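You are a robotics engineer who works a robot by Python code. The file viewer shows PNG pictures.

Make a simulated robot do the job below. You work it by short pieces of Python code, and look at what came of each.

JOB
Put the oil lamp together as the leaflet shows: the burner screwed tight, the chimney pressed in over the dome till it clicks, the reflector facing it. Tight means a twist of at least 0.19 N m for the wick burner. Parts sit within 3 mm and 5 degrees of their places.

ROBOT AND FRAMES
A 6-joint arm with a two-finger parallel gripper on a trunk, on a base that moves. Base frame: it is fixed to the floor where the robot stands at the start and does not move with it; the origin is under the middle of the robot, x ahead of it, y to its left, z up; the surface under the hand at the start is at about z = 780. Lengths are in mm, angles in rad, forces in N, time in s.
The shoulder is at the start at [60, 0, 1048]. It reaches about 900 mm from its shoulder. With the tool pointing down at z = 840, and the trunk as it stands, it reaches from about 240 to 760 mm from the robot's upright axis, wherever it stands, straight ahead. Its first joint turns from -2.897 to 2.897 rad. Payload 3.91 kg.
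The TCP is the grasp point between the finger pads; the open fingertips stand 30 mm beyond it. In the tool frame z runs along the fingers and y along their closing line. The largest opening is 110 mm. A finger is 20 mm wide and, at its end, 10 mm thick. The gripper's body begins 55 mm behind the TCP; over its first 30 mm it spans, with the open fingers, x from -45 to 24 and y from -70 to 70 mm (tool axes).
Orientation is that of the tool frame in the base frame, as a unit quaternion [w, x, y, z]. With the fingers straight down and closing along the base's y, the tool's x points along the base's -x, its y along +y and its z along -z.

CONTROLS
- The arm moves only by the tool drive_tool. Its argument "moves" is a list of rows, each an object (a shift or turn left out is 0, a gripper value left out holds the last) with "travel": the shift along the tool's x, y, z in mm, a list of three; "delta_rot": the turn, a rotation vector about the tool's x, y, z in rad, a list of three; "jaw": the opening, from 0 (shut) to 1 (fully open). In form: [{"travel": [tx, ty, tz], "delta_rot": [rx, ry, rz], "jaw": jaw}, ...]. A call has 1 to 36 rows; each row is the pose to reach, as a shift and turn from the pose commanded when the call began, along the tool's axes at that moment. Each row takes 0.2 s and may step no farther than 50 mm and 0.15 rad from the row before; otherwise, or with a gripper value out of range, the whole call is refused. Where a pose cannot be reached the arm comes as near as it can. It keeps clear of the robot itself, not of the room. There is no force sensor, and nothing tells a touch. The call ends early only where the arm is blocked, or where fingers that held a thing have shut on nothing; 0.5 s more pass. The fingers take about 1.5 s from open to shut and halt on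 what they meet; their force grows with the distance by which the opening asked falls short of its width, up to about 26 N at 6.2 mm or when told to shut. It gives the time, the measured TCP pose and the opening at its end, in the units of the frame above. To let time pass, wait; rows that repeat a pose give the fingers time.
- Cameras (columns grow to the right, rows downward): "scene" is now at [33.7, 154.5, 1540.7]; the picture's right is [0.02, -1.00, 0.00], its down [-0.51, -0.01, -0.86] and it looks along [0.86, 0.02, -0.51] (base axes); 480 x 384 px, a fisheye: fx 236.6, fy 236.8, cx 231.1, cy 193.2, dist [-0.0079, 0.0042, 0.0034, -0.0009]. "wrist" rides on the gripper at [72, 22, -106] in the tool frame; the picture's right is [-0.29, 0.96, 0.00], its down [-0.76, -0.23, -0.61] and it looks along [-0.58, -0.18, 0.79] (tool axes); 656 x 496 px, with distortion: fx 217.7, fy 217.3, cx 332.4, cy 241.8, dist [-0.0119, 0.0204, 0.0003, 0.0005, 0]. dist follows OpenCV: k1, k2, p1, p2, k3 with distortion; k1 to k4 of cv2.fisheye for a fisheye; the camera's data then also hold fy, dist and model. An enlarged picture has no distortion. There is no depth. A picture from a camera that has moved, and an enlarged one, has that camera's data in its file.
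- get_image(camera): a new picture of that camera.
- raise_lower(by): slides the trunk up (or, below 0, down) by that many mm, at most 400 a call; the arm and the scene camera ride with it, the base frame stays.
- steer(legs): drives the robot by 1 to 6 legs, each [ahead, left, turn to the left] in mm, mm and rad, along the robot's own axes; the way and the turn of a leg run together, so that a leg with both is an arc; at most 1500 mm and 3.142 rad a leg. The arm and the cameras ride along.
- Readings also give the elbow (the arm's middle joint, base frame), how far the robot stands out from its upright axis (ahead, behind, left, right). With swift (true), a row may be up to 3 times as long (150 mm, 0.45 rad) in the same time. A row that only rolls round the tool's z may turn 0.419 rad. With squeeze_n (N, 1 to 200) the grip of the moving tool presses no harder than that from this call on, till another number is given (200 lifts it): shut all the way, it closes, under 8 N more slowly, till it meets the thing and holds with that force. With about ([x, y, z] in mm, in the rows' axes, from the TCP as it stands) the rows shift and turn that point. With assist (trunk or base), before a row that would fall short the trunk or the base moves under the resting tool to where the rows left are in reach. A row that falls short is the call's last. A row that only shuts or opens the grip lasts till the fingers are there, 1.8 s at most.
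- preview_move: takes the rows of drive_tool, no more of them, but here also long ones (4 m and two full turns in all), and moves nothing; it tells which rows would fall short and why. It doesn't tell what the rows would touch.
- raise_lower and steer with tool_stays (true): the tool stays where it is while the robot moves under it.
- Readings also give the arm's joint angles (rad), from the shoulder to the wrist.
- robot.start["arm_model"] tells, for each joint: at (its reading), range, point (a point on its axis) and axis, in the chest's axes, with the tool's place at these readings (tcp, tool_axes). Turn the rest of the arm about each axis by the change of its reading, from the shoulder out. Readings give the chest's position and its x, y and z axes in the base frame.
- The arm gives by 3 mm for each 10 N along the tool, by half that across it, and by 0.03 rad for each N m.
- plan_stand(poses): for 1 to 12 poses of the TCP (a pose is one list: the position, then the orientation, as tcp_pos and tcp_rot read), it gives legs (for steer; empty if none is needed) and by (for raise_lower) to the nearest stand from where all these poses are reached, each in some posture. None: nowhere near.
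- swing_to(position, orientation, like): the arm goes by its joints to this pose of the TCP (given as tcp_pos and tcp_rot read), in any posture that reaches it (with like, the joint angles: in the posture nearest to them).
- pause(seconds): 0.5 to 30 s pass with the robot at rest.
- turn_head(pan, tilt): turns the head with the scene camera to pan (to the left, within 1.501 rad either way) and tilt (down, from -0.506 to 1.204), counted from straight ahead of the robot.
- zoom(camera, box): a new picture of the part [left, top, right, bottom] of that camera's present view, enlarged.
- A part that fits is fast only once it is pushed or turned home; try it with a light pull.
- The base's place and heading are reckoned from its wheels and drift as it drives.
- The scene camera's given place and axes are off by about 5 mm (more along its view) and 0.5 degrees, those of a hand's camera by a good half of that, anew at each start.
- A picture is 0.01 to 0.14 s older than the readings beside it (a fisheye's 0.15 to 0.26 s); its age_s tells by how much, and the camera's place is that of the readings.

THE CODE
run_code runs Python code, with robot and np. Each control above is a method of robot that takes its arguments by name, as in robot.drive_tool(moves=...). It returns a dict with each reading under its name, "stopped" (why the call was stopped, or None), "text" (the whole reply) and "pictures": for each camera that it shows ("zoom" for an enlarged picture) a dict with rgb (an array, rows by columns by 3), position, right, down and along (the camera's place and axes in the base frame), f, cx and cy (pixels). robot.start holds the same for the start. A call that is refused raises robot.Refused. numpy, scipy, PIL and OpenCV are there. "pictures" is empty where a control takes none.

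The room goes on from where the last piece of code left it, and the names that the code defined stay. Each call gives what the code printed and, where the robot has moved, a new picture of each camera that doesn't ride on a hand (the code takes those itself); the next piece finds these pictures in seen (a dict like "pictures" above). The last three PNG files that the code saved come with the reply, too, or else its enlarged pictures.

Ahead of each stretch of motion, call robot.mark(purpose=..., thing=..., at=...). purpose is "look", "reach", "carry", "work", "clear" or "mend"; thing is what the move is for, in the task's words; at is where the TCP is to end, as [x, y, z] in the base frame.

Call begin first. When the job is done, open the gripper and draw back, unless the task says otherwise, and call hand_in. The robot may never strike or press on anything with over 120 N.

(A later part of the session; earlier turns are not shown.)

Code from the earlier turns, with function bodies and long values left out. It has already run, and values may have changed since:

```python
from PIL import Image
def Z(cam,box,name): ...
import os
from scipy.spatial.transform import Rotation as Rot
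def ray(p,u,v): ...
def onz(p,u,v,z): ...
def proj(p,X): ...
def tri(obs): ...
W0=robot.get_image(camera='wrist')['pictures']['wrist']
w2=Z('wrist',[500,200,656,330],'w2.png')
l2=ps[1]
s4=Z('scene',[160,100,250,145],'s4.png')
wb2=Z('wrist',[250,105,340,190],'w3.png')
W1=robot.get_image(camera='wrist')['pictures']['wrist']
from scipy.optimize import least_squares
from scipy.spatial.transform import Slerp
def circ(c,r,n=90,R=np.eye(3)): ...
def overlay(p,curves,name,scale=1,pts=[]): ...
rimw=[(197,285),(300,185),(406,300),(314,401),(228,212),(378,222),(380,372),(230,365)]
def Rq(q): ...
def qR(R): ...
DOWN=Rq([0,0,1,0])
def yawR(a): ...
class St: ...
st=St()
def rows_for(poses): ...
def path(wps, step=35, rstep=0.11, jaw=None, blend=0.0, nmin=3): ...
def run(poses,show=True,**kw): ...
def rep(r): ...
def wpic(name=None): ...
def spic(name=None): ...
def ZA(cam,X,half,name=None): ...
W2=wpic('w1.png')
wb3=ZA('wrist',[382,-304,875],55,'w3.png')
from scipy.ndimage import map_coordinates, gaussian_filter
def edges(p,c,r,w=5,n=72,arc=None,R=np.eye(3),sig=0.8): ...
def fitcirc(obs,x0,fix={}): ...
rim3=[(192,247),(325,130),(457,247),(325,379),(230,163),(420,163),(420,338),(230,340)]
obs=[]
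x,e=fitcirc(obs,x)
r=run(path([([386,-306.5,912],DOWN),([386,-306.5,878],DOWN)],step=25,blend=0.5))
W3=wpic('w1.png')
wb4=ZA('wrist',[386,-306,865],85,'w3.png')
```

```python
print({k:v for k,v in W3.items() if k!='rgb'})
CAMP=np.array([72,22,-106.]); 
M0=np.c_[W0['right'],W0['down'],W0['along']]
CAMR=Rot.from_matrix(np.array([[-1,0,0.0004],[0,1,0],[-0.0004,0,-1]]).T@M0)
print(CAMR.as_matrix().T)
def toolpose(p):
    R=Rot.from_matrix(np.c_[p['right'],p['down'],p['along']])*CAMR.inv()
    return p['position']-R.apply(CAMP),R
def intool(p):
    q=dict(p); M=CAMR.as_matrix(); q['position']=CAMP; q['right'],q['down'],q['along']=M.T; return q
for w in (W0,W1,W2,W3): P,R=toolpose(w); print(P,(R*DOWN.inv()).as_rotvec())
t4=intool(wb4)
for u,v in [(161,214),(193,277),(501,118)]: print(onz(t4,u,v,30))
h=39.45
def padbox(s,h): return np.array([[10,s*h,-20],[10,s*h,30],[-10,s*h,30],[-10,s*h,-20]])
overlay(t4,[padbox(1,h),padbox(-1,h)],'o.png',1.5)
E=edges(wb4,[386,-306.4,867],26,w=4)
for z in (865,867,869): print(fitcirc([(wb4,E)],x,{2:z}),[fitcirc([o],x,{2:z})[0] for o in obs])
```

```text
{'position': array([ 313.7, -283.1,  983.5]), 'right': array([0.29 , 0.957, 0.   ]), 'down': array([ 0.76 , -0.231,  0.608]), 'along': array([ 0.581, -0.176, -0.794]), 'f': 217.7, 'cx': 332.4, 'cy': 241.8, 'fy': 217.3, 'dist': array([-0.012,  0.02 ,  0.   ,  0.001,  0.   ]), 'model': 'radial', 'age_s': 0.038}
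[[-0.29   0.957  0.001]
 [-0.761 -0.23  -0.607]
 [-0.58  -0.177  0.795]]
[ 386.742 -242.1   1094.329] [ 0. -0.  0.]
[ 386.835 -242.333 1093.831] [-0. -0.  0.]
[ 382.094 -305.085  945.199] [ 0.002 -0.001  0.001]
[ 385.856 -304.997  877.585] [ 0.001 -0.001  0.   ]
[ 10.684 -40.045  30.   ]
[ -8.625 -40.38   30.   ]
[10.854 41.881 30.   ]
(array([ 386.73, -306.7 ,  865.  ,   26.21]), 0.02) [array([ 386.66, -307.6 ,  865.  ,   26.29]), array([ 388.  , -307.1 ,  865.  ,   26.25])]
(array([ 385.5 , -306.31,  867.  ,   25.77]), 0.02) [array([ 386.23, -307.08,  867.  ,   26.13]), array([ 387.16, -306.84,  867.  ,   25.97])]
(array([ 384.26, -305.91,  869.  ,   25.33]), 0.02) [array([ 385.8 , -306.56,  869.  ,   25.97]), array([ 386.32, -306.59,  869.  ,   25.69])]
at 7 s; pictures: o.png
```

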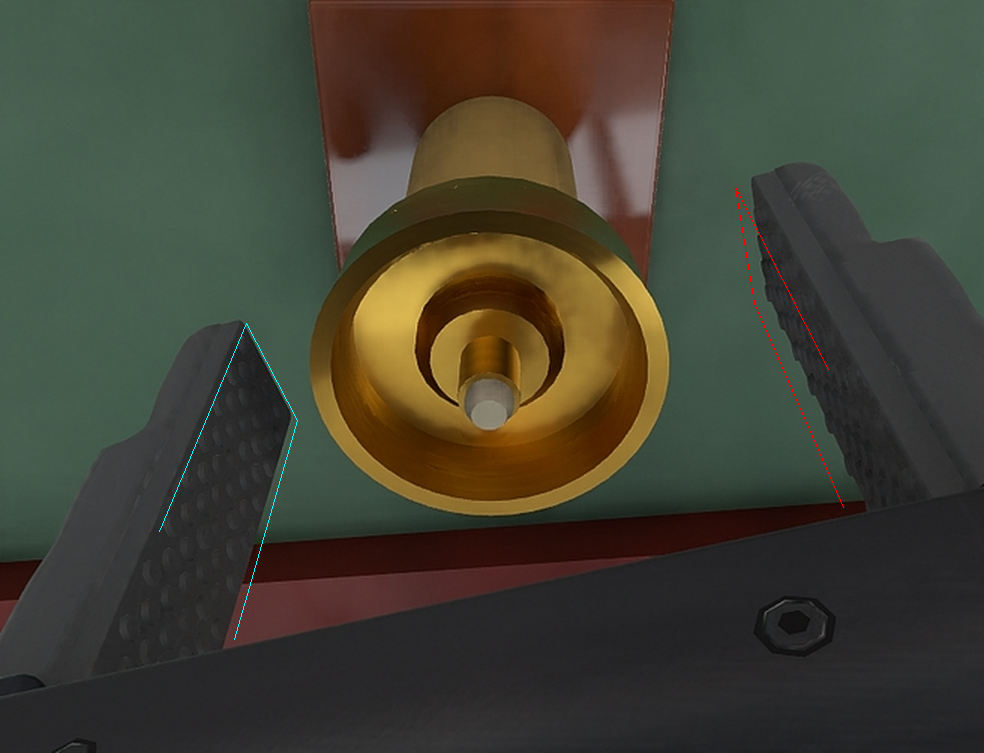

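```python
robot.mark(purpose="reach",thing="wick burner",at=[387.3,-307.5,877])
P=[387.3,-308.0,877]
r=run([(P,DOWN,0.6),(P,DOWN,0.0)])
wb5=ZA('wrist',[386,-306,865],85,'w3.png')
t5=intool(wb5); print(toolpose(wb5)[0])
E=edges(t5,[0.5,0.5,12],26.2,w=8)
for z in (10,11,12,13): print(fitcirc([(t5,E)],[0,0,12,26],{2:z}))
```

```text
t 8.2 tcp [386.0, -308.9, 877.1] cmd [ 387.3 -308.   877. ] rot err(base) [ 0.004 -0.002  0.   ] grip 50.5 q [0.759, 0.97, 0.0, 1.571, 0.01, 0.599, -0.766] chest [0.8, 0.5, 1146.4]
[ 386.277 -306.57   876.843]
(array([ 1.2 ,  1.31, 10.  , 25.83]), 0.09)
(array([ 0.59,  1.13, 11.  , 26.05]), 0.09)
(array([-0.02,  0.95, 12.  , 26.27]), 0.09)
(array([-0.63,  0.77, 13.  , 26.49]), 0.09)
at 8 s; pictures: scene, w3.png
```

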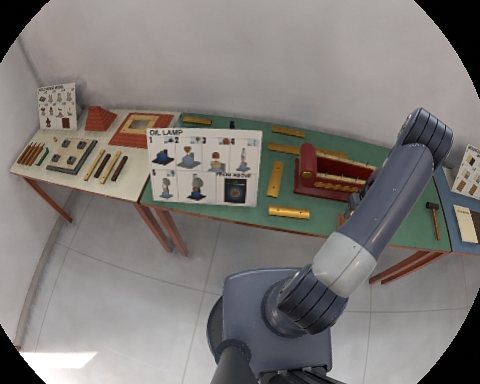

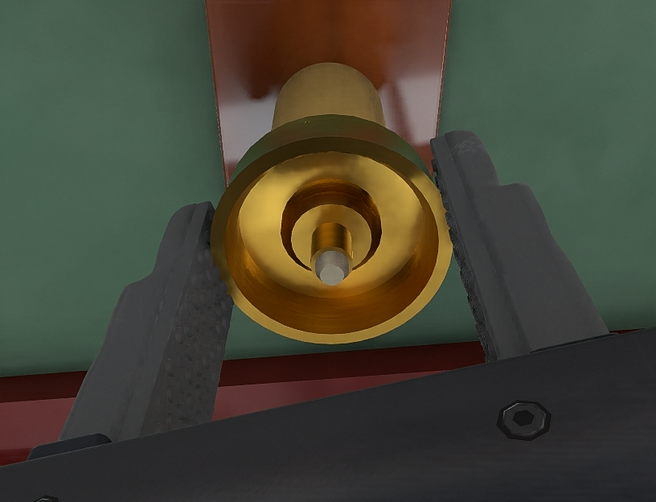

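```python
robot.mark(purpose="carry",thing="wick burner",at=[387,-307,985])
r=run(path([([387,-307,890],DOWN),([387,-307,985],DOWN)],step=25))
W4=wpic('w1.png'); wb6=ZA('wrist',st.p-[0,0,12],85,'w3.png')
t6=intool(wb6); E=edges(t6,[0.5,1,11],26.05,w=6); print(fitcirc([(t6,E)],[0,0,12,26],{3:26}))
```

```text
t 9.9 tcp [387.8, -307.8, 987.6] cmd [ 387. -307.  985.] rot err(base) [ 0.004 -0.002  0.   ] grip 50.5 q [0.756, 0.721, 0.0, 1.581, 0.007, 0.838, -0.761] chest [0.8, 0.4, 1146.3]
(array([ 0.66,  1.23, 10.7 , 26.  ]), 0.06)
at 10 s; pictures: scene, w1.png, w3.png
```

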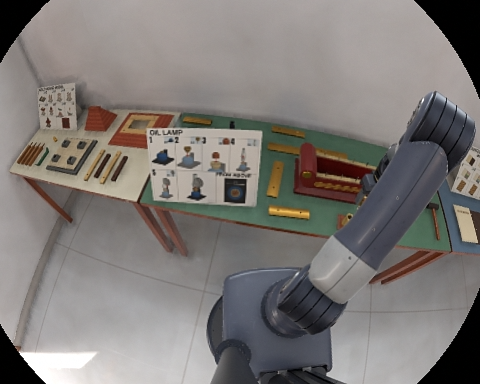

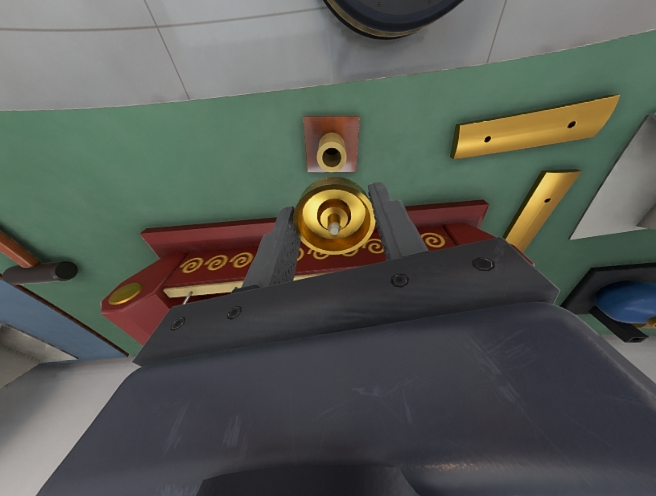

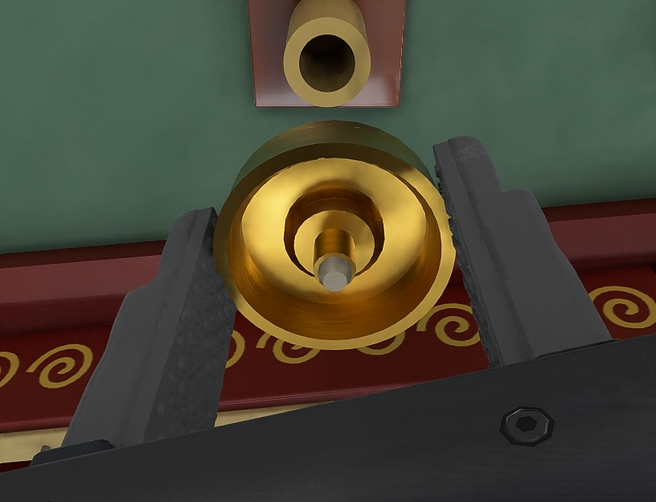

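```python
wl=Z('wrist',[556,255,656,355],'w2.png')
for X in ([780,150,920],[875,300,815],[860,400,900]):
    print(X,robot.plan_stand(poses=[X+[0,0,1,0],[X[0],X[1],1150,0,0,1,0]])['text'])
```

```text
[780, 150, 920] legs: [[225.0, 0.0, 0.0]]
by: 0.0
[875, 300, 815] legs: [[300.0, 225.0, 0.0]]
by: 0.0
[860, 400, 900] legs: [[300.0, 225.0, 0.0]]
by: 0.0
at 10 s; pictures: scene, w2.png
```

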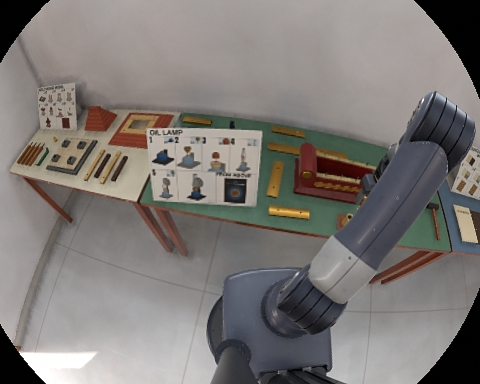

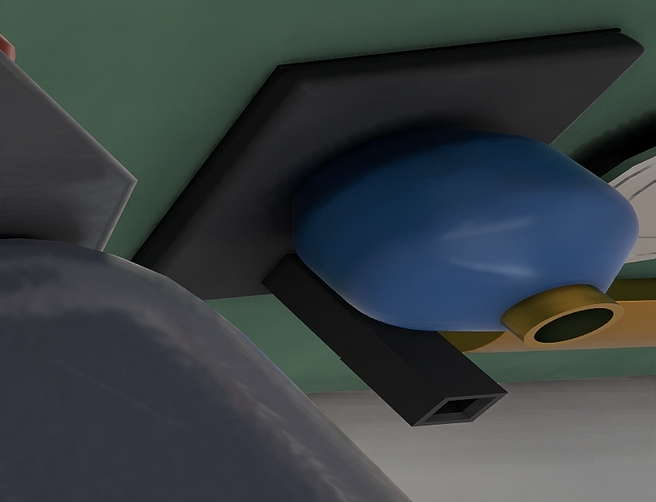

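```python
print('post',tri([(wl,459,408),(l2,707-480,32),(s4,389,256)]))
for z in (870,880,890): print(z,onz(wl,575,324,z))
for u,v in [(285,76),(640,46)]: print(onz(wl,u,v,792))
# holder top
print(fitcirc([(wb6,[(284,62),(327,17),(371,62),(327,108)])],[387,-307,840,15],{0:387.}))
```

```text
post (array([880.2, 147.9, 865.2]), [2.9, 2.7, 1.2])
870 [807.157 148.155 870.   ]
880 [785.064 128.717 880.   ]
890 [762.97 109.28 890.  ]
[746.177 101.873 792.   ]
[767.18  223.744 792.   ]
(array([ 387.  , -306.65,  837.54,   17.  ]), 0.13)
at 10 s; pictures: none, as the robot has not moved
```

```python
robot.mark(purpose="carry",thing="wick burner",at=[810,150,1180])
ps_=path([([430,-230,1150],yawR(1.35)),([520,-10,1180],yawR(2.75))],rstep=0.135,blend=4)
print(len(ps_),robot.preview_move(moves=rows_for(ps_))['text'])
r=run(ps_)
if not r['stopped']:
    S2=spic(); sbz=ZA('scene',st.p-[0,0,40],35,'s1.png'); W5=wpic('w1.png')
```

```text
22 every row is in reach
t 15.2 tcp [520.9, -9.4, 1180.5] cmd [ 520.  -10. 1180.] rot err(base) [ 0.003 -0.005 -0.001] grip 50.5 q [0.024, 0.466, 0.0, 1.314, 0.005, 1.358, -2.773] chest [0.9, 0.9, 1146.4]
at 15 s; pictures: scene, s1.png, w1.png
```

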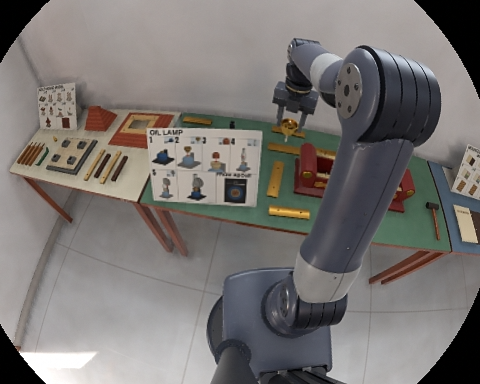

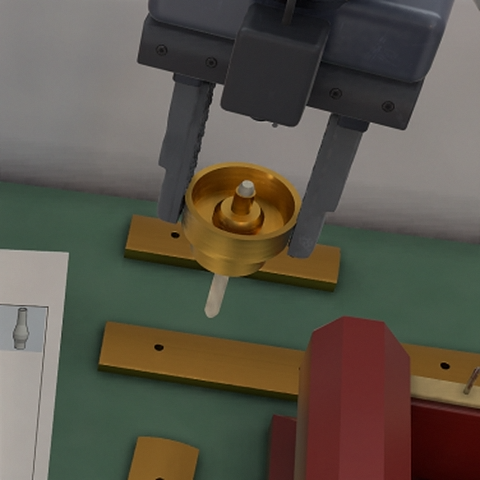

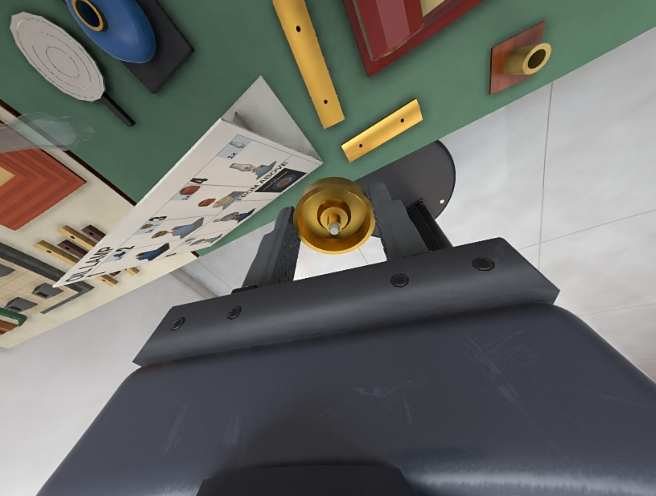

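```python
a=Z('wrist',[0,0,300,230],'w2.png'); w5a=a
b=Z('scene',[255,105,455,265],'s2.png')
c=Z('scene',[0,70,190,220],'s3.png')
P,R=toolpose(W5)
print('wick top',onz(sbz,246,184,P[2]-2))
o=onz(sbz,246,184,P[2]-2)
for z in (70,75,80,85): print(z,onz(sbz,212,313,P[2]-z)-o)
```

```text
wick top [ 523.383  -12.585 1179.071]
70 [-11.691   3.081 -68.   ]
75 [ -6.596   1.416 -73.   ]
80 [ -1.5    -0.249 -78.   ]
85 [  3.596  -1.914 -83.   ]
at 15 s; pictures: w2.png, s2.png, s3.png
```

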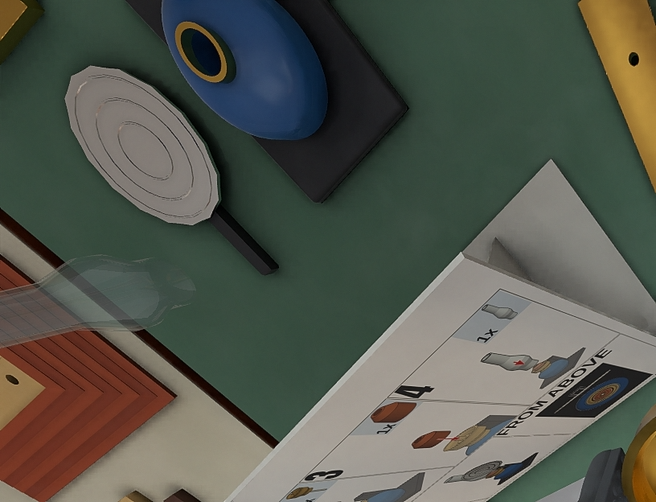

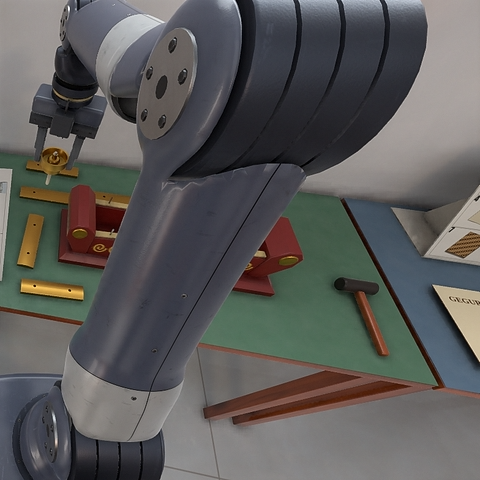

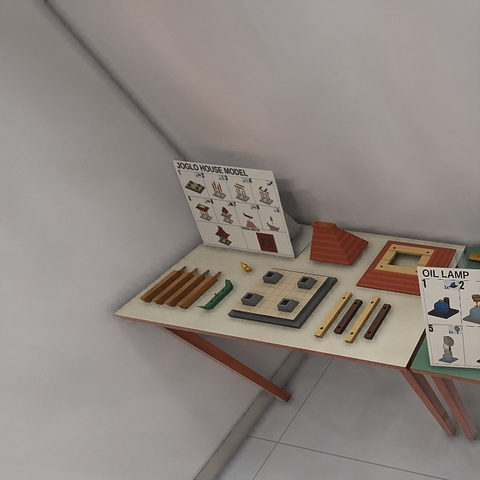

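```python
print('leaf TR',tri([(l2,936-480,81),(w2,583,413),(w5a,465,258)]))
print('collar',tri([(wl,575,324),(w5a,201,51)]))
robot.mark(purpose="carry",thing="wick burner",at=[810,150,1180])
r=robot.steer(legs=[[290,160,0]]);print(r['text'])
W6=wpic('w1.png')
```

```text
leaf TR (array([ 618.8,   47.6, 1048.3]), [2.2, 3.4, 2.1])
collar (array([825.2, 160.5, 862.6]), [2.7, 2.7])
t: 17.6
tcp_pos: [807.9, 149.1, 1179.8]
tcp_rot: [0.003, 0.98, -0.198, -0.001]
grip_width: 50.5
joint angles: [0.021, 0.469, 0.0, 1.311, -0.003, 1.365, -2.766]
elbow: [483.7, 154.4, 1486.3]
trunk travel left (down, up): [-586.0, 4.0]
robot x, y, heading: [287.2, 164.5, -0.004]
stands out: [604.0, 296.0, 296.0, 296.0]
chest position: [288.5, 160.8, 1145.5]
chest axes: [[1.0, -0.0049, -0.0009], [0.0049, 1.0, -0.0005], [0.0009, 0.0005, 1.0]]
head pan, tilt: [0.002, 0.998]
at 18 s; pictures: scene, w1.png
```

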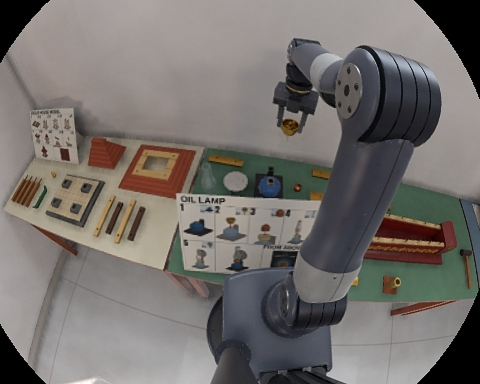

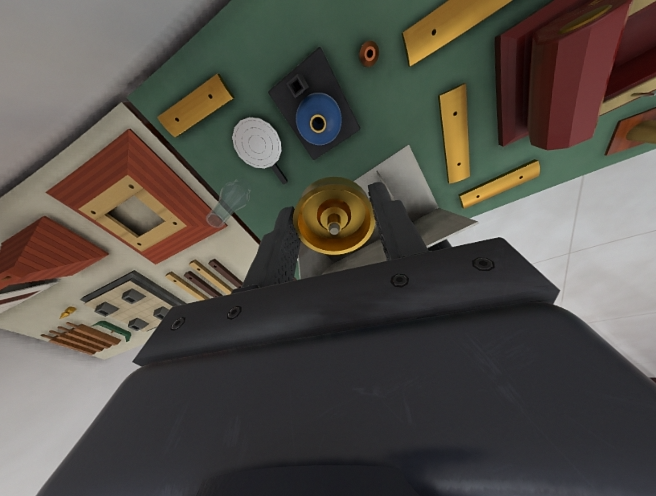

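```python
P6,R6=toolpose(W6); print(P6,(R6*DOWN.inv()).as_rotvec())
st.p=(P6+np.array(r['tcp_pos']))/2; st.R=yawR(2.746)
S3=spic()
A_l=ZA('wrist',[840,155,850],50,'a1.png')
A_d=ZA('wrist',onz(W6,369,53,800),25)
A_r=ZA('wrist',onz(W6,260,150,800),45)
A_c=ZA('wrist',onz(W6,228,205,800),35)
B_l=ZA('scene',[840,155,830],22); B_d=ZA('scene',onz(S3,297,187,800),15); B_r=ZA('scene',onz(S3,235,183,800),22); B_c=ZA('scene',onz(S3,205,178,800),22)
def mosaic(ps,name,cols=2):
    ims=[p if isinstance(p,Image.Image) else Image.fromarray(p['rgb']) for p in ps]
    w=max(i.width for i in ims);h=max(i.height for i in ims)
    im=Image.new('RGB',(w*cols,h*((len(ims)+cols-1)//cols)))
    for i,p in enumerate(ims): im.paste(p,((i%cols)*w,(i//cols)*h))
    im.save(name)
os.remove('a1.png')
mosaic([A_l,A_d,A_r,A_c],'A.png'); mosaic([B_l,B_d,B_r,B_c],'B.png')
```

```text
[ 808.501  149.501 1179.739] [0.007 0.008 2.744]
at 18 s; pictures: A.png, B.png
```

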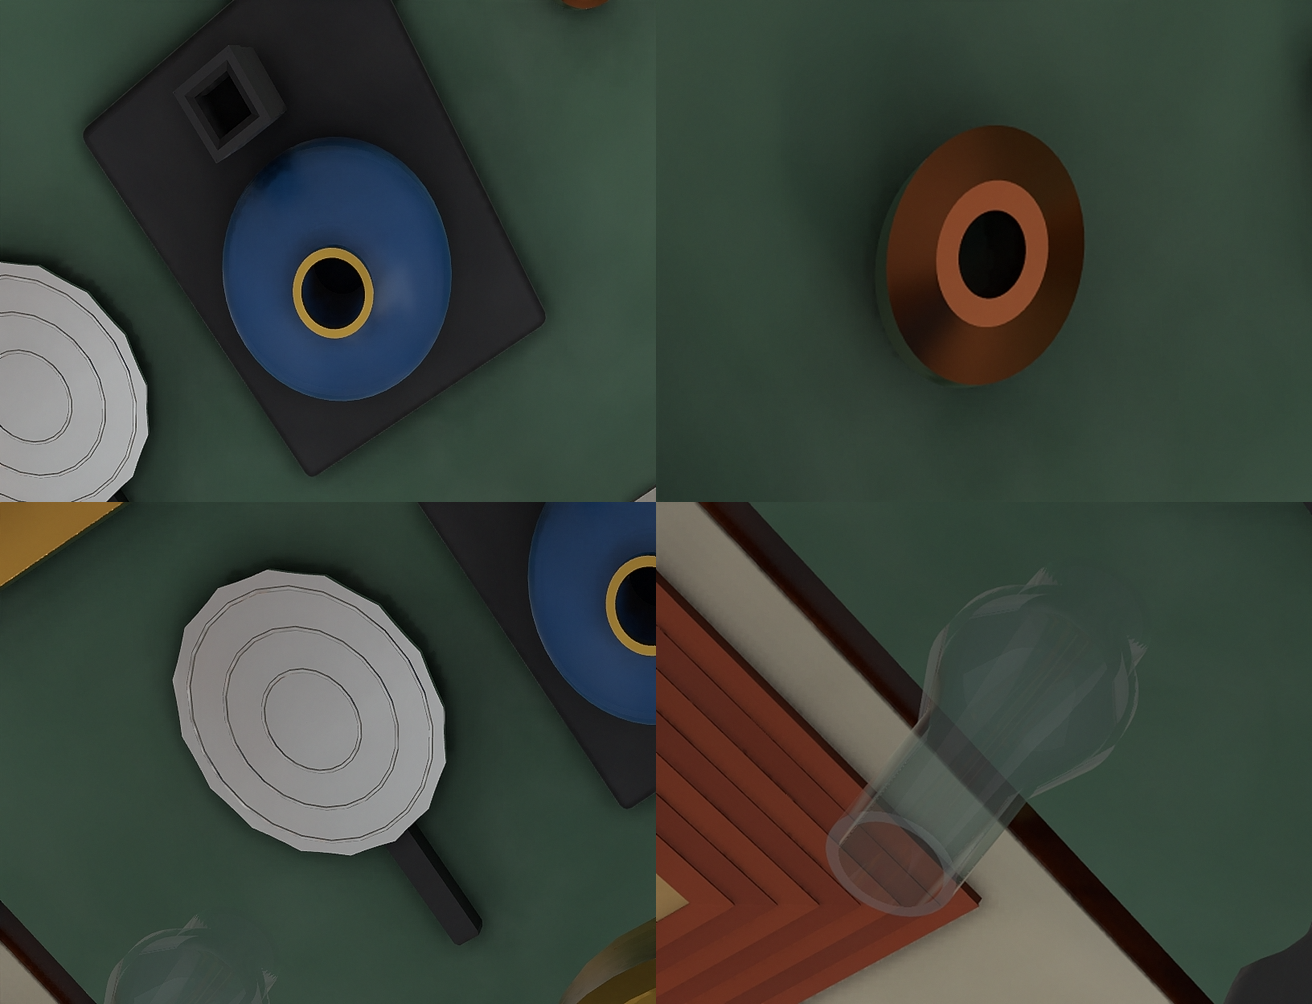

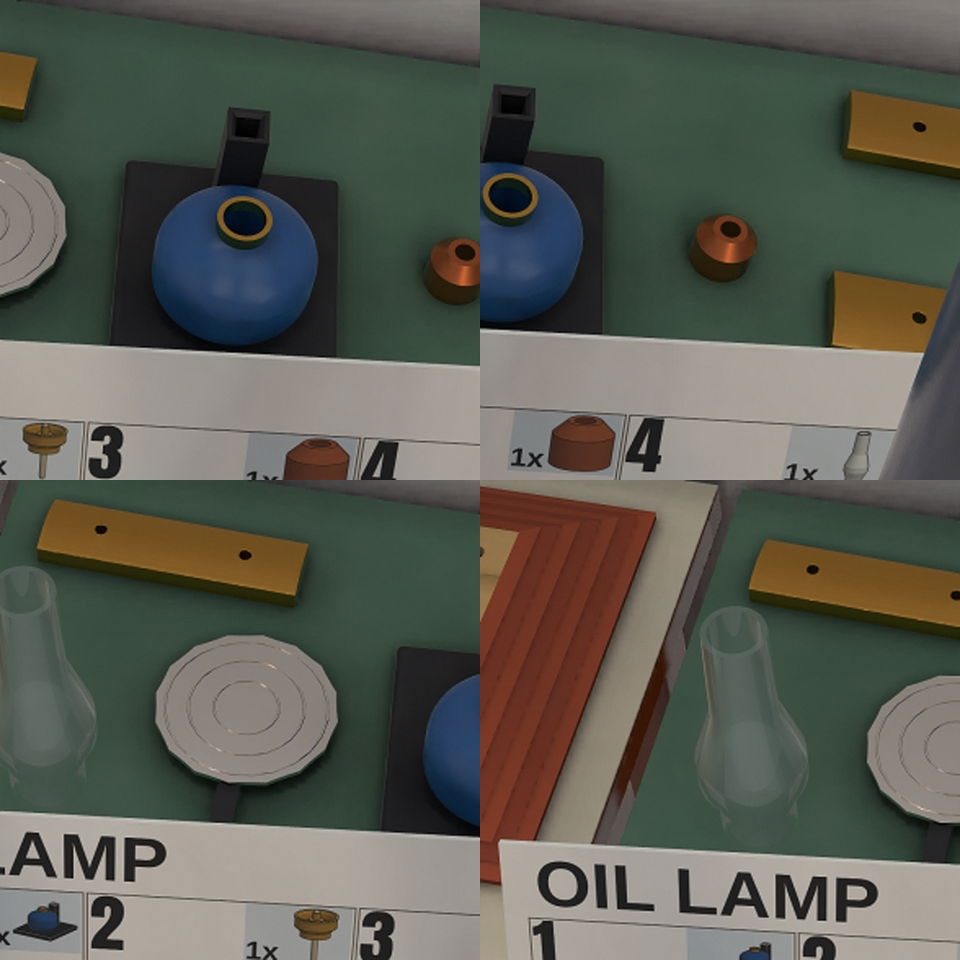

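```python
print('collar',tri([(A_l,333,293),(B_l,244.5,218)]),tri([(A_l,333,293),(w5a,201,51)]))
print('post',tri([(A_l,223,104),(B_l,248.5,125)]))
print('dome top',tri([(A_d,992-656,254),(B_d,731-480,229)]))
print('refl',tri([(A_r,312,719-502),(B_r,247,707-480)]),tri([(A_r,312,719-502),(w5a,145,152)]))
print('stem end',tri([(A_r,457,944-502),(w5a,262,276)]))
print('chim top',tri([(A_c,889-656,862-502),(B_c,735-480,630-480)]))
print('plate corner',tri([(A_l,83,134),(B_l,127,161)]),tri([(A_l,311,477),(w5a,318,203)]))
cp=[(292,293),(333,247),(374,293),(334,338)]
xc,_=fitcirc([(A_l,cp)],[825,155,865,15],{2:865}); EA=edges(A_l,xc[:3],xc[3],w=3); print(fitcirc([(A_l,EA)],xc,{2:865}))
print(fitcirc([(A_l,edges(A_l,xc[:3],xc[3]*.79,w=3))],xc,{2:865}))
print('font',fitcirc([(A_l,[(223,270),(335,137),(452,270),(340,400)])],[825,155,825,45],{2:825}))
for u,v in [(173,91),(230,45),(274,118),(218,163)]: print(onz(A_l,u,v,870))
```

```text
collar (array([830.3, 159.4, 865.9]), [1.4, 1.4]) (array([830.2, 161.7, 856.9]), [0.3, 0.3])
post (array([891.4, 151. , 864.3]), [1.2, 1.2])
dome top (array([846.8,  32.2, 810.9]), [2.1, 2.1])
refl (array([877.8, 292.8, 797.8]), [1.1, 1.1]) (array([878.1, 298.1, 789. ]), [1.0, 1.0])
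stem end (array([780.2, 324.1, 786.2]), [1.0, 1.0])
chim top (array([841. , 400.9, 943.5]), [0.4, 0.4])
plate corner (array([922.4, 206.2, 793.3]), [0.9, 0.9]) (array([774.9, 229.8, 779.9]), [0.2, 0.2])
(array([830.72, 160.99, 865.  ,  13.79]), 0.02)
(array([830.71, 161.  , 865.  ,  10.85]), 0.03)
font (array([830.11, 161.5 , 825.  ,  42.7 ]), 0.23)
[903.637 160.938 870.   ]
[900.377 139.49  870.   ]
[878.929 141.793 870.   ]
[881.831 163.587 870.   ]
at 18 s; pictures: none, as the robot has not moved
```

```python
robot.mark(purpose="carry",thing="wick burner",at=[830.5,161,900])
r=run(path([([830.5,161.2,1000],st.R)]))
W7=wpic('w1.png'); C_l=ZA('wrist',[835,160,860],60,'w2.png'); print(toolpose(C_l)[0],(toolpose(C_l)[1]*st.R.inv()).as_rotvec())
C_p=ZA('wrist',[891,151,864],30); C_d=ZA('wrist',[847,34,805],30); C_r=ZA('wrist',[850,300,790],65); C_c=ZA('wrist',[841,401,870],100)
mosaic([C_p,C_d,C_r,C_c],'A.png')
```

```text
t 19.5 tcp [829.0, 159.9, 999.1] cmd [ 830.5  161.2 1000. ] rot err(base) [-0.004  0.003 -0.003] grip 50.5 q [-0.003, 0.764, 0.0, 1.449, -0.003, 0.932, -2.742] chest [288.5, 160.8, 1145.6]
[830.014 160.545 999.132] [-0.002  0.005 -0.003]
at 19 s; pictures: scene, w1.png, w2.png, A.png
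```

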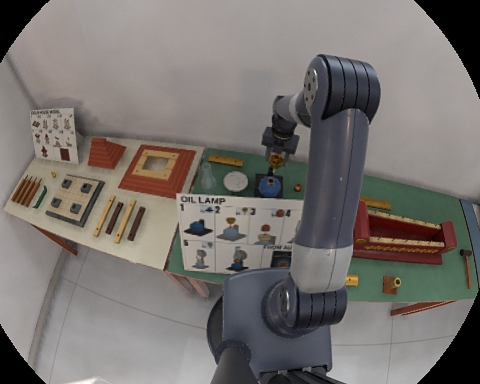

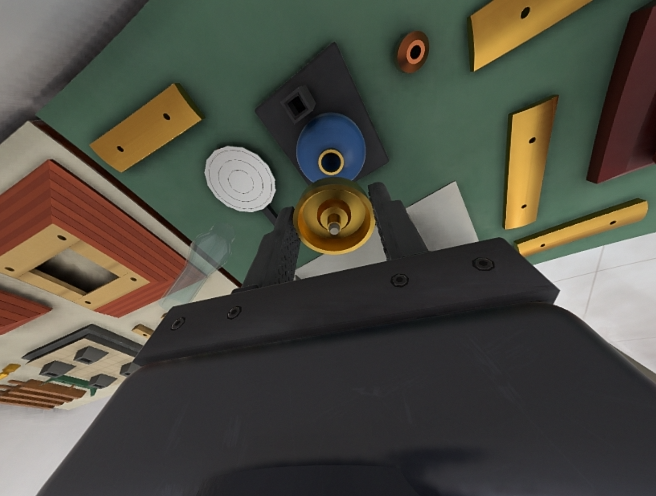

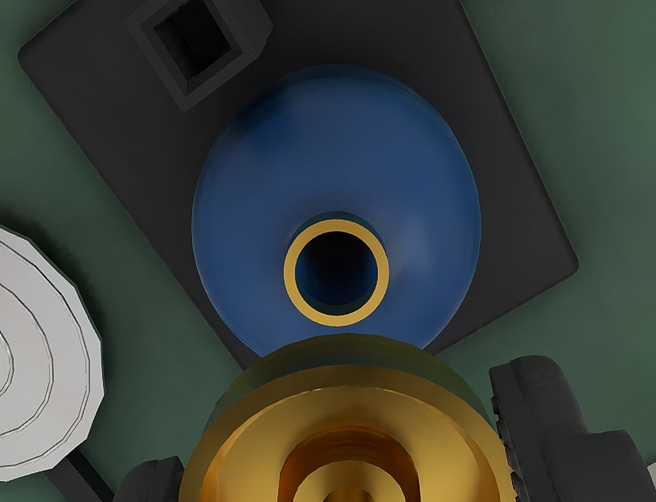

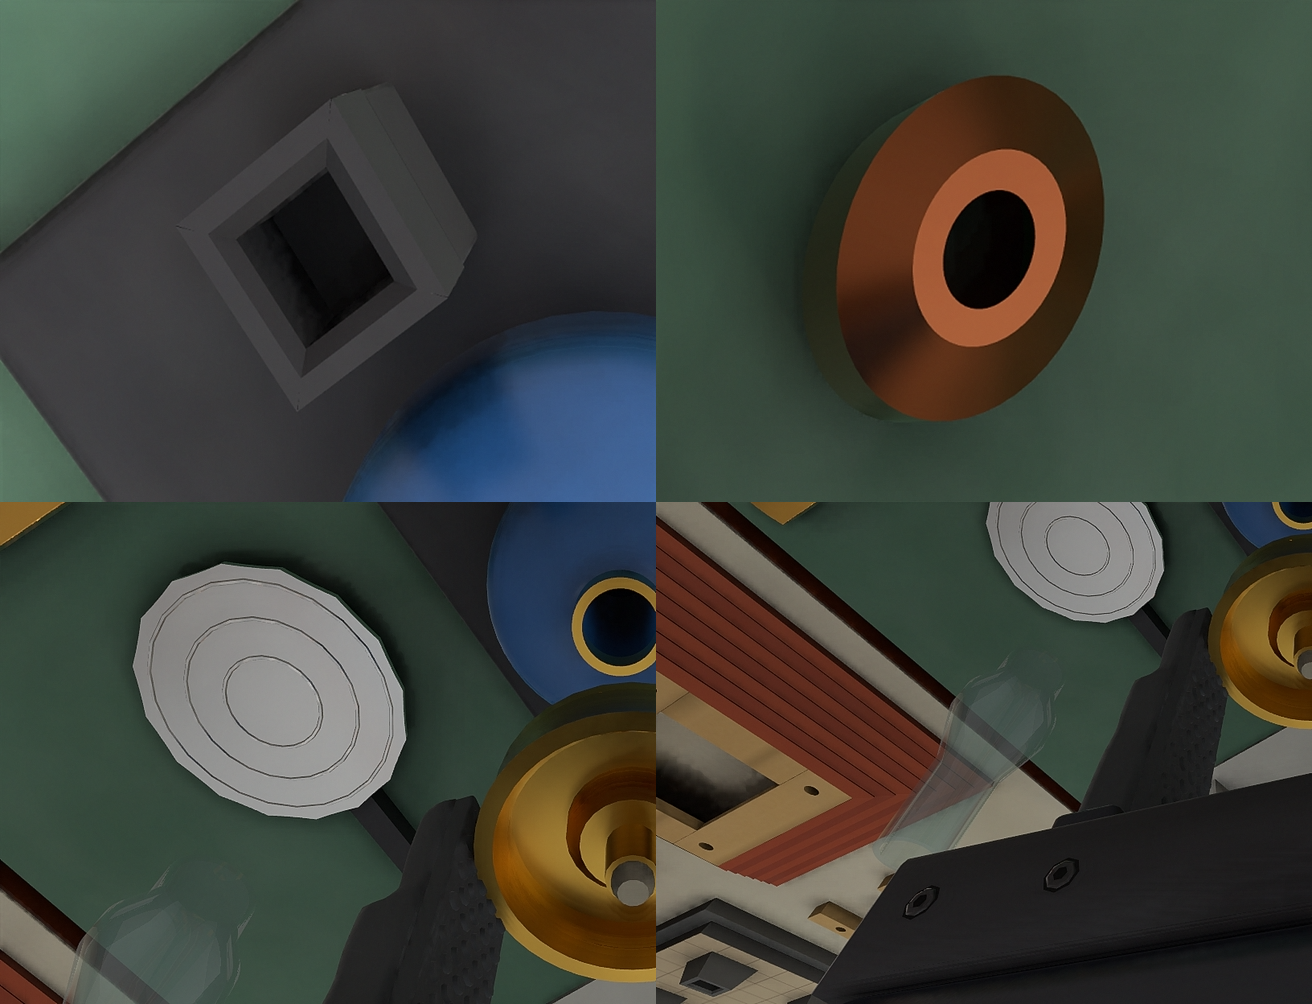

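```python
cp=[(284,272),(337,219),(390,272),(337,327)]
xc,_=fitcirc([(C_l,cp)],[825,155,865,15],{2:862}); EC=edges(C_l,xc[:3],xc[3],w=3)
for z in (856,858,860,862,864): print(z,fitcirc([(A_l,EA)],xc,{2:z})[0],fitcirc([(C_l,EC)],xc,{2:z})[0])
pa=[(173,91),(230,45),(274,118),(218,163)]; pc=[(177,226),(330,98),(447,296),(297,410)]
for a,b in zip(pa,pc): print(tri([(A_l,*a),(C_p,*b)]),onz(C_p,*b,860))
print('dome',tri([(A_d,992-656,254),(C_d,989-656,250)]))
print('refl',tri([(A_r,312,719-502),(C_r,274,701-502)]))
print('font',[fitcirc([(C_l,[(192,230),(337,64),(481,230),(235,112),(438,112),(240,335),(435,335)])],[825,155,825,45],{2:z}) for z in (815,820,825)])
D_s=ZA('scene',[830,161,930],28,'s1.png')
overlay(D_s,[np.array([[830.5,161.2,1000],[830.5,161.2,860]]),circ([830.5,161.2,861],14),circ([830,160.5,988.4],26)],'s1.png',2)
```

```text
856 [829.94 162.25 856.    14.09] [828.72 163.2  856.    14.24]
858 [830.12 161.97 858.    14.02] [829.2  162.79 858.    14.12]
860 [830.29 161.69 860.    13.96] [829.68 162.39 860.    14.01]
862 [830.46 161.41 862.    13.89] [830.16 161.98 862.    13.89]
864 [830.63 161.13 864.    13.83] [830.64 161.57 864.    13.78]
(array([903.4, 160.6, 872.4]), [0.1, 0.1]) [904.094 163.111 860.   ]
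(array([900.4, 139.4, 873.9]), [0.4, 0.4]) [901.373 141.353 860.   ]
(array([879.4, 142.9, 865.6]), [0.7, 0.7]) [879.513 144.245 860.   ]
(array([882.3, 164.4, 866.5]), [0.4, 0.4]) [882.385 166.049 860.   ]
dome (array([846.8,  33.7, 805.1]), [0.4, 0.4])
refl (array([878.2, 293.5, 798.5]), [0.0, 0.0])
font [(array([827.49, 163.89, 815.  ,  44.54]), 0.17), (array([828.54, 163.  , 820.  ,  43.78]), 0.17), (array([829.59, 162.12, 825.  ,  43.01]), 0.17)]
at 19 s; pictures: s1.png
```

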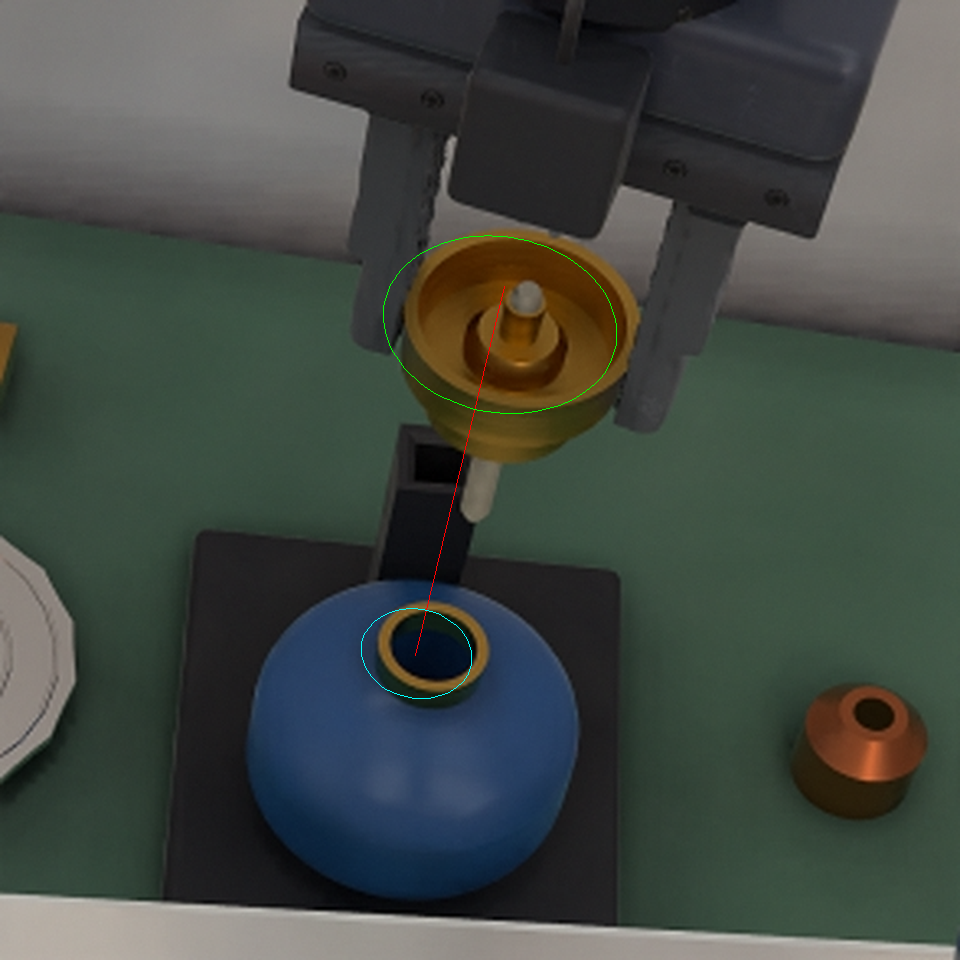

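```python
r=run(path([([830.7,163.3,955],st.R),([830.7,163.3,918],st.R)],step=20,blend=0.5))
E_w=ZA('wrist',[830,162,880],80,'w2.png'); print(toolpose(E_w)[0],(toolpose(E_w)[1]*st.R.inv()).as_rotvec())
E_p=ZA('wrist',[891,153,864],35,'w3.png'); E_d=ZA('wrist',[847,34,805],35); E_r=ZA('wrist',[870,295,795],65)
E_s=ZA('scene',[830,157,885],14)
Image.fromarray(E_s['rgb']).resize((960,960),Image.LANCZOS).save('s1.png')
```

```text
t 21.0 tcp [830.3, 161.7, 917.4] cmd [830.7 163.3 918. ] rot err(base) [-0.005  0.003 -0.003] grip 50.5 q [-0.009, 0.93, 0.0, 1.457, -0.003, 0.757, -2.737] chest [288.7, 160.8, 1145.5]
[830.503 161.03  917.452] [-0.003  0.007 -0.003]
at 21 s; pictures: scene, w2.png, w3.png, s1.png
```

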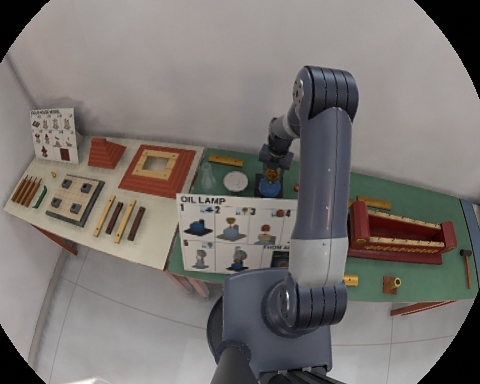

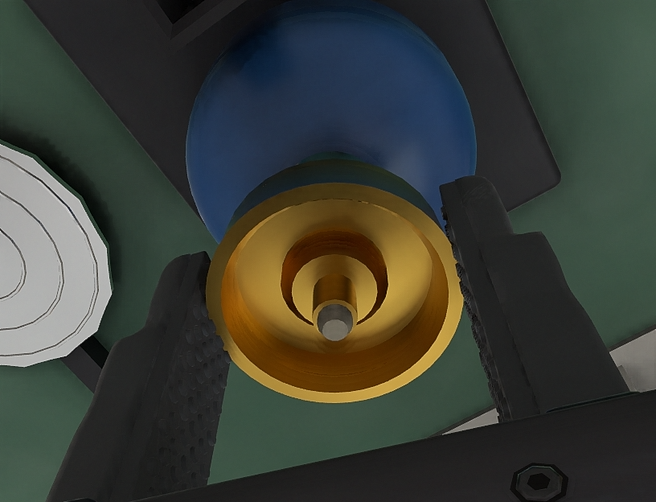

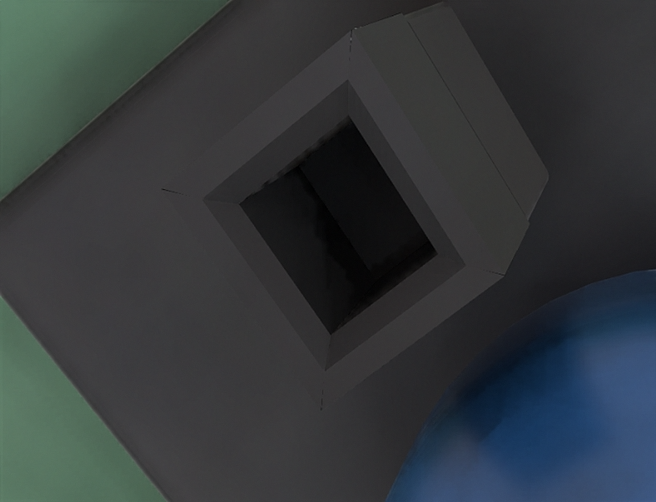

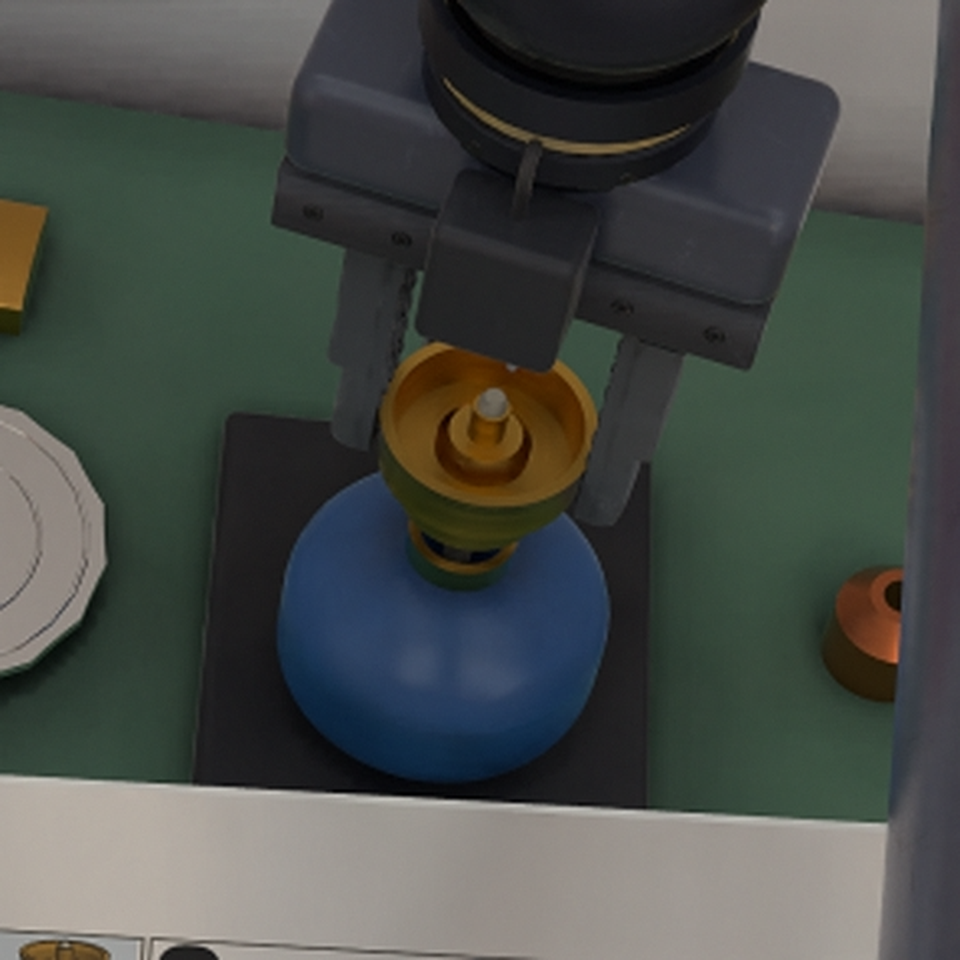

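```python
pe=[(162,189),(353,28),(504,275),(321,410)]
for a,b,c in zip(pa,pc,pe): print(tri([(A_l,*a),(C_p,*b),(E_p,*c)]))
for z in (860,864,868):
    for p_,pp in ((A_l,pa),(C_p,pc),(E_p,pe)):
        Q=np.array([onz(p_,*q,z) for q in pp]); print(z,Q.mean(0),np.linalg.norm(Q-np.roll(Q,1,0),axis=1))
# scene: rim and collar
rp=np.array([(380,418),(598,428),(492,505),(410,475),(570,483),(415,357),(575,378)])/2
xr,_=fitcirc([(E_s,rp)],[830,157,906.8,26],{2:906.8}); Er=edges(E_s,xr[:3],xr[3],w=2,arc=[(40,290)]); print('rim',fitcirc([(E_s,Er)],xr,{2:906.8}))
cp=np.array([(378,644),(490,652),(432,602),(436,692)])/2
xc2,_=fitcirc([(D_s,cp)],[830,157,861.5,14],{2:861.5}); Ec2=edges(D_s,xc2[:3],xc2[3],w=1.5); xc2,_=fitcirc([(D_s,Ec2)],xc2,{2:861.5}); print('collar',xc2)
print(D_s['position'],D_s['along'],E_s['position'],E_s['along'])
im=overlay(E_s,[circ(xr[:3],xr[3]),circ(xc2[:3],xc2[3]),circ(xr[:3]-[0,0,15],26),circ(xr[:3]-[0,0,28],18),np.array([xr[:3]+[0,0,8],xr[:3]-[0,0,70]])],None,5); im.crop((850,780,1650,1580)).save('o.png')
fp=[(186,150),(335,-1),(477,150),(229,42),(435,42),(205,225),(200,90),(465,92)]
fc=[(192,230),(337,64),(481,230),(235,112),(438,112),(240,335),(435,335)]
for z in (820,825,830):
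    for p_,pp,arc in ((E_w,fp,[(235,55)]),(C_l,fc,[(200,90)]),(A_l,[(223,270),(335,137),(452,270),(340,400)],None)):
        xi,_=fitcirc([(p_,pp)],[830,160,z,43],{2:z}); print(z,fitcirc([(p_,edges(p_,xi[:3],xi[3],w=4,arc=arc))],xi,{2:z}))
t7=intool(E_w); print(fitcirc([(t7,edges(t7,[0.66,1.23,10.7],26,w=4))],[0,0,12,26],{3:26}))
```

```text
(array([904.4, 163.2, 856.7]), [0.5, 0.6, 0.4])
(array([902. , 142. , 847.9]), [0.5, 0.8, 0.3])
(array([879.2, 143.2, 860.4]), [0.5, 1.0, 0.5])
(array([882.1, 165.5, 859.2]), [0.3, 0.7, 0.5])
860 [891.775 152.647 860.   ] [22.494 22.216 22.09  22.515]
860 [891.841 153.689 860.   ] [21.908 21.928 22.05  21.992]
860 [891.427 152.344 860.   ] [22.166 22.395 22.282 22.221]
864 [891.543 152.169 864.   ] [22.283 22.008 21.882 22.304]
864 [891.785 153.017 864.   ] [21.55  21.57  21.69  21.633]
864 [891.37  151.385 864.   ] [21.622 21.847 21.736 21.677]
868 [891.31  151.691 868.   ] [22.072 21.799 21.675 22.092]
868 [891.729 152.344 868.   ] [21.192 21.212 21.33  21.274]
868 [891.313 150.425 868.   ] [21.079 21.298 21.19  21.132]
rim (array([832.63, 157.36, 906.8 ,  26.28]), 0.14)
collar [832.58 156.95 861.5   13.91]
[ 301.1  314.8 1600.5] [ 0.541 -0.002 -0.841] [ 301.4  314.8 1600.5] [ 0.541 -0.002 -0.841]
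820 (array([827.57, 162.  , 820.  ,  44.12]), 0.37)
820 (array([828.61, 163.34, 820.  ,  43.9 ]), 0.45)
820 (array([829.77, 162.49, 820.  ,  43.27]), 0.23)
825 (array([829.08, 160.81, 825.  ,  43.04]), 0.36)
825 (array([829.66, 162.45, 825.  ,  43.13]), 0.48)
825 (array([830.17, 161.85, 825.  ,  42.8 ]), 0.23)
830 (array([830.59, 159.61, 830.  ,  41.95]), 0.35)
830 (array([830.71, 161.55, 830.  ,  42.35]), 0.44)
830 (array([830.57, 161.2 , 830.  ,  42.34]), 0.23)
(array([ 0.71,  1.23, 10.72, 26.  ]), 0.05)
at 21 s; pictures: o.png
```

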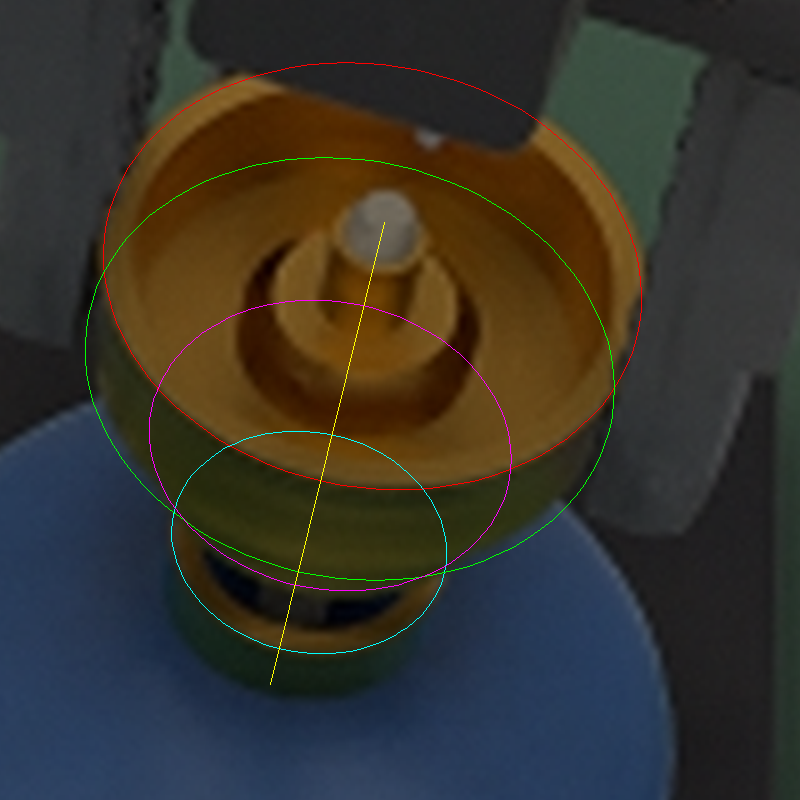

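```python
robot.mark(purpose="carry",thing="wick burner",at=[830.5,162,896])
r=run(path([([830.6,163.1,896],st.R)],step=6))
def check(name='o.png'):
    w=ZA('wrist',st.p-[0,0,11],80); s=ZA('scene',[830,157,870],14)
    P,R=toolpose(w); print('cam tcp',P,(R*st.R.inv()).as_rotvec())
    t=intool(w); xi,e=fitcirc([(t,edges(t,st.rim,26,w=8))],list(st.rim)+[26],{3:26}); xi,e=fitcirc([(t,edges(t,xi[:3],26,w=3))],xi,{3:26}); print('rim in tool',xi,e,'base',P+R.apply(xi[:3]))
    u,v=proj(s,[832,157,870])[0]
    mosaic([w,Image.fromarray(s['rgb']).crop((int(u-100),int(v-100),int(u+100),int(v+100))).resize((600,600),Image.LANCZOS)],name)
    return w,s
st.rim=[0.7,1.23,10.7]
F_w,F_s=check()
```

```text
t 22.3 tcp [830.3, 162.9, 900.2] cmd [830.6 163.1 896. ] rot err(base) [-0.004  0.003 -0.003] grip 50.5 q [-0.009, 0.969, 0.0, 1.45, -0.005, 0.724, -2.735] chest [288.0, 161.6, 1146.6]
cam tcp [829.853 163.336 900.316] [-0.003  0.004 -0.001]
rim in tool [ 0.63  1.22 10.86 26.  ] 0.05 base [829.918 161.939 889.459]
at 22 s; pictures: scene, o.png
```

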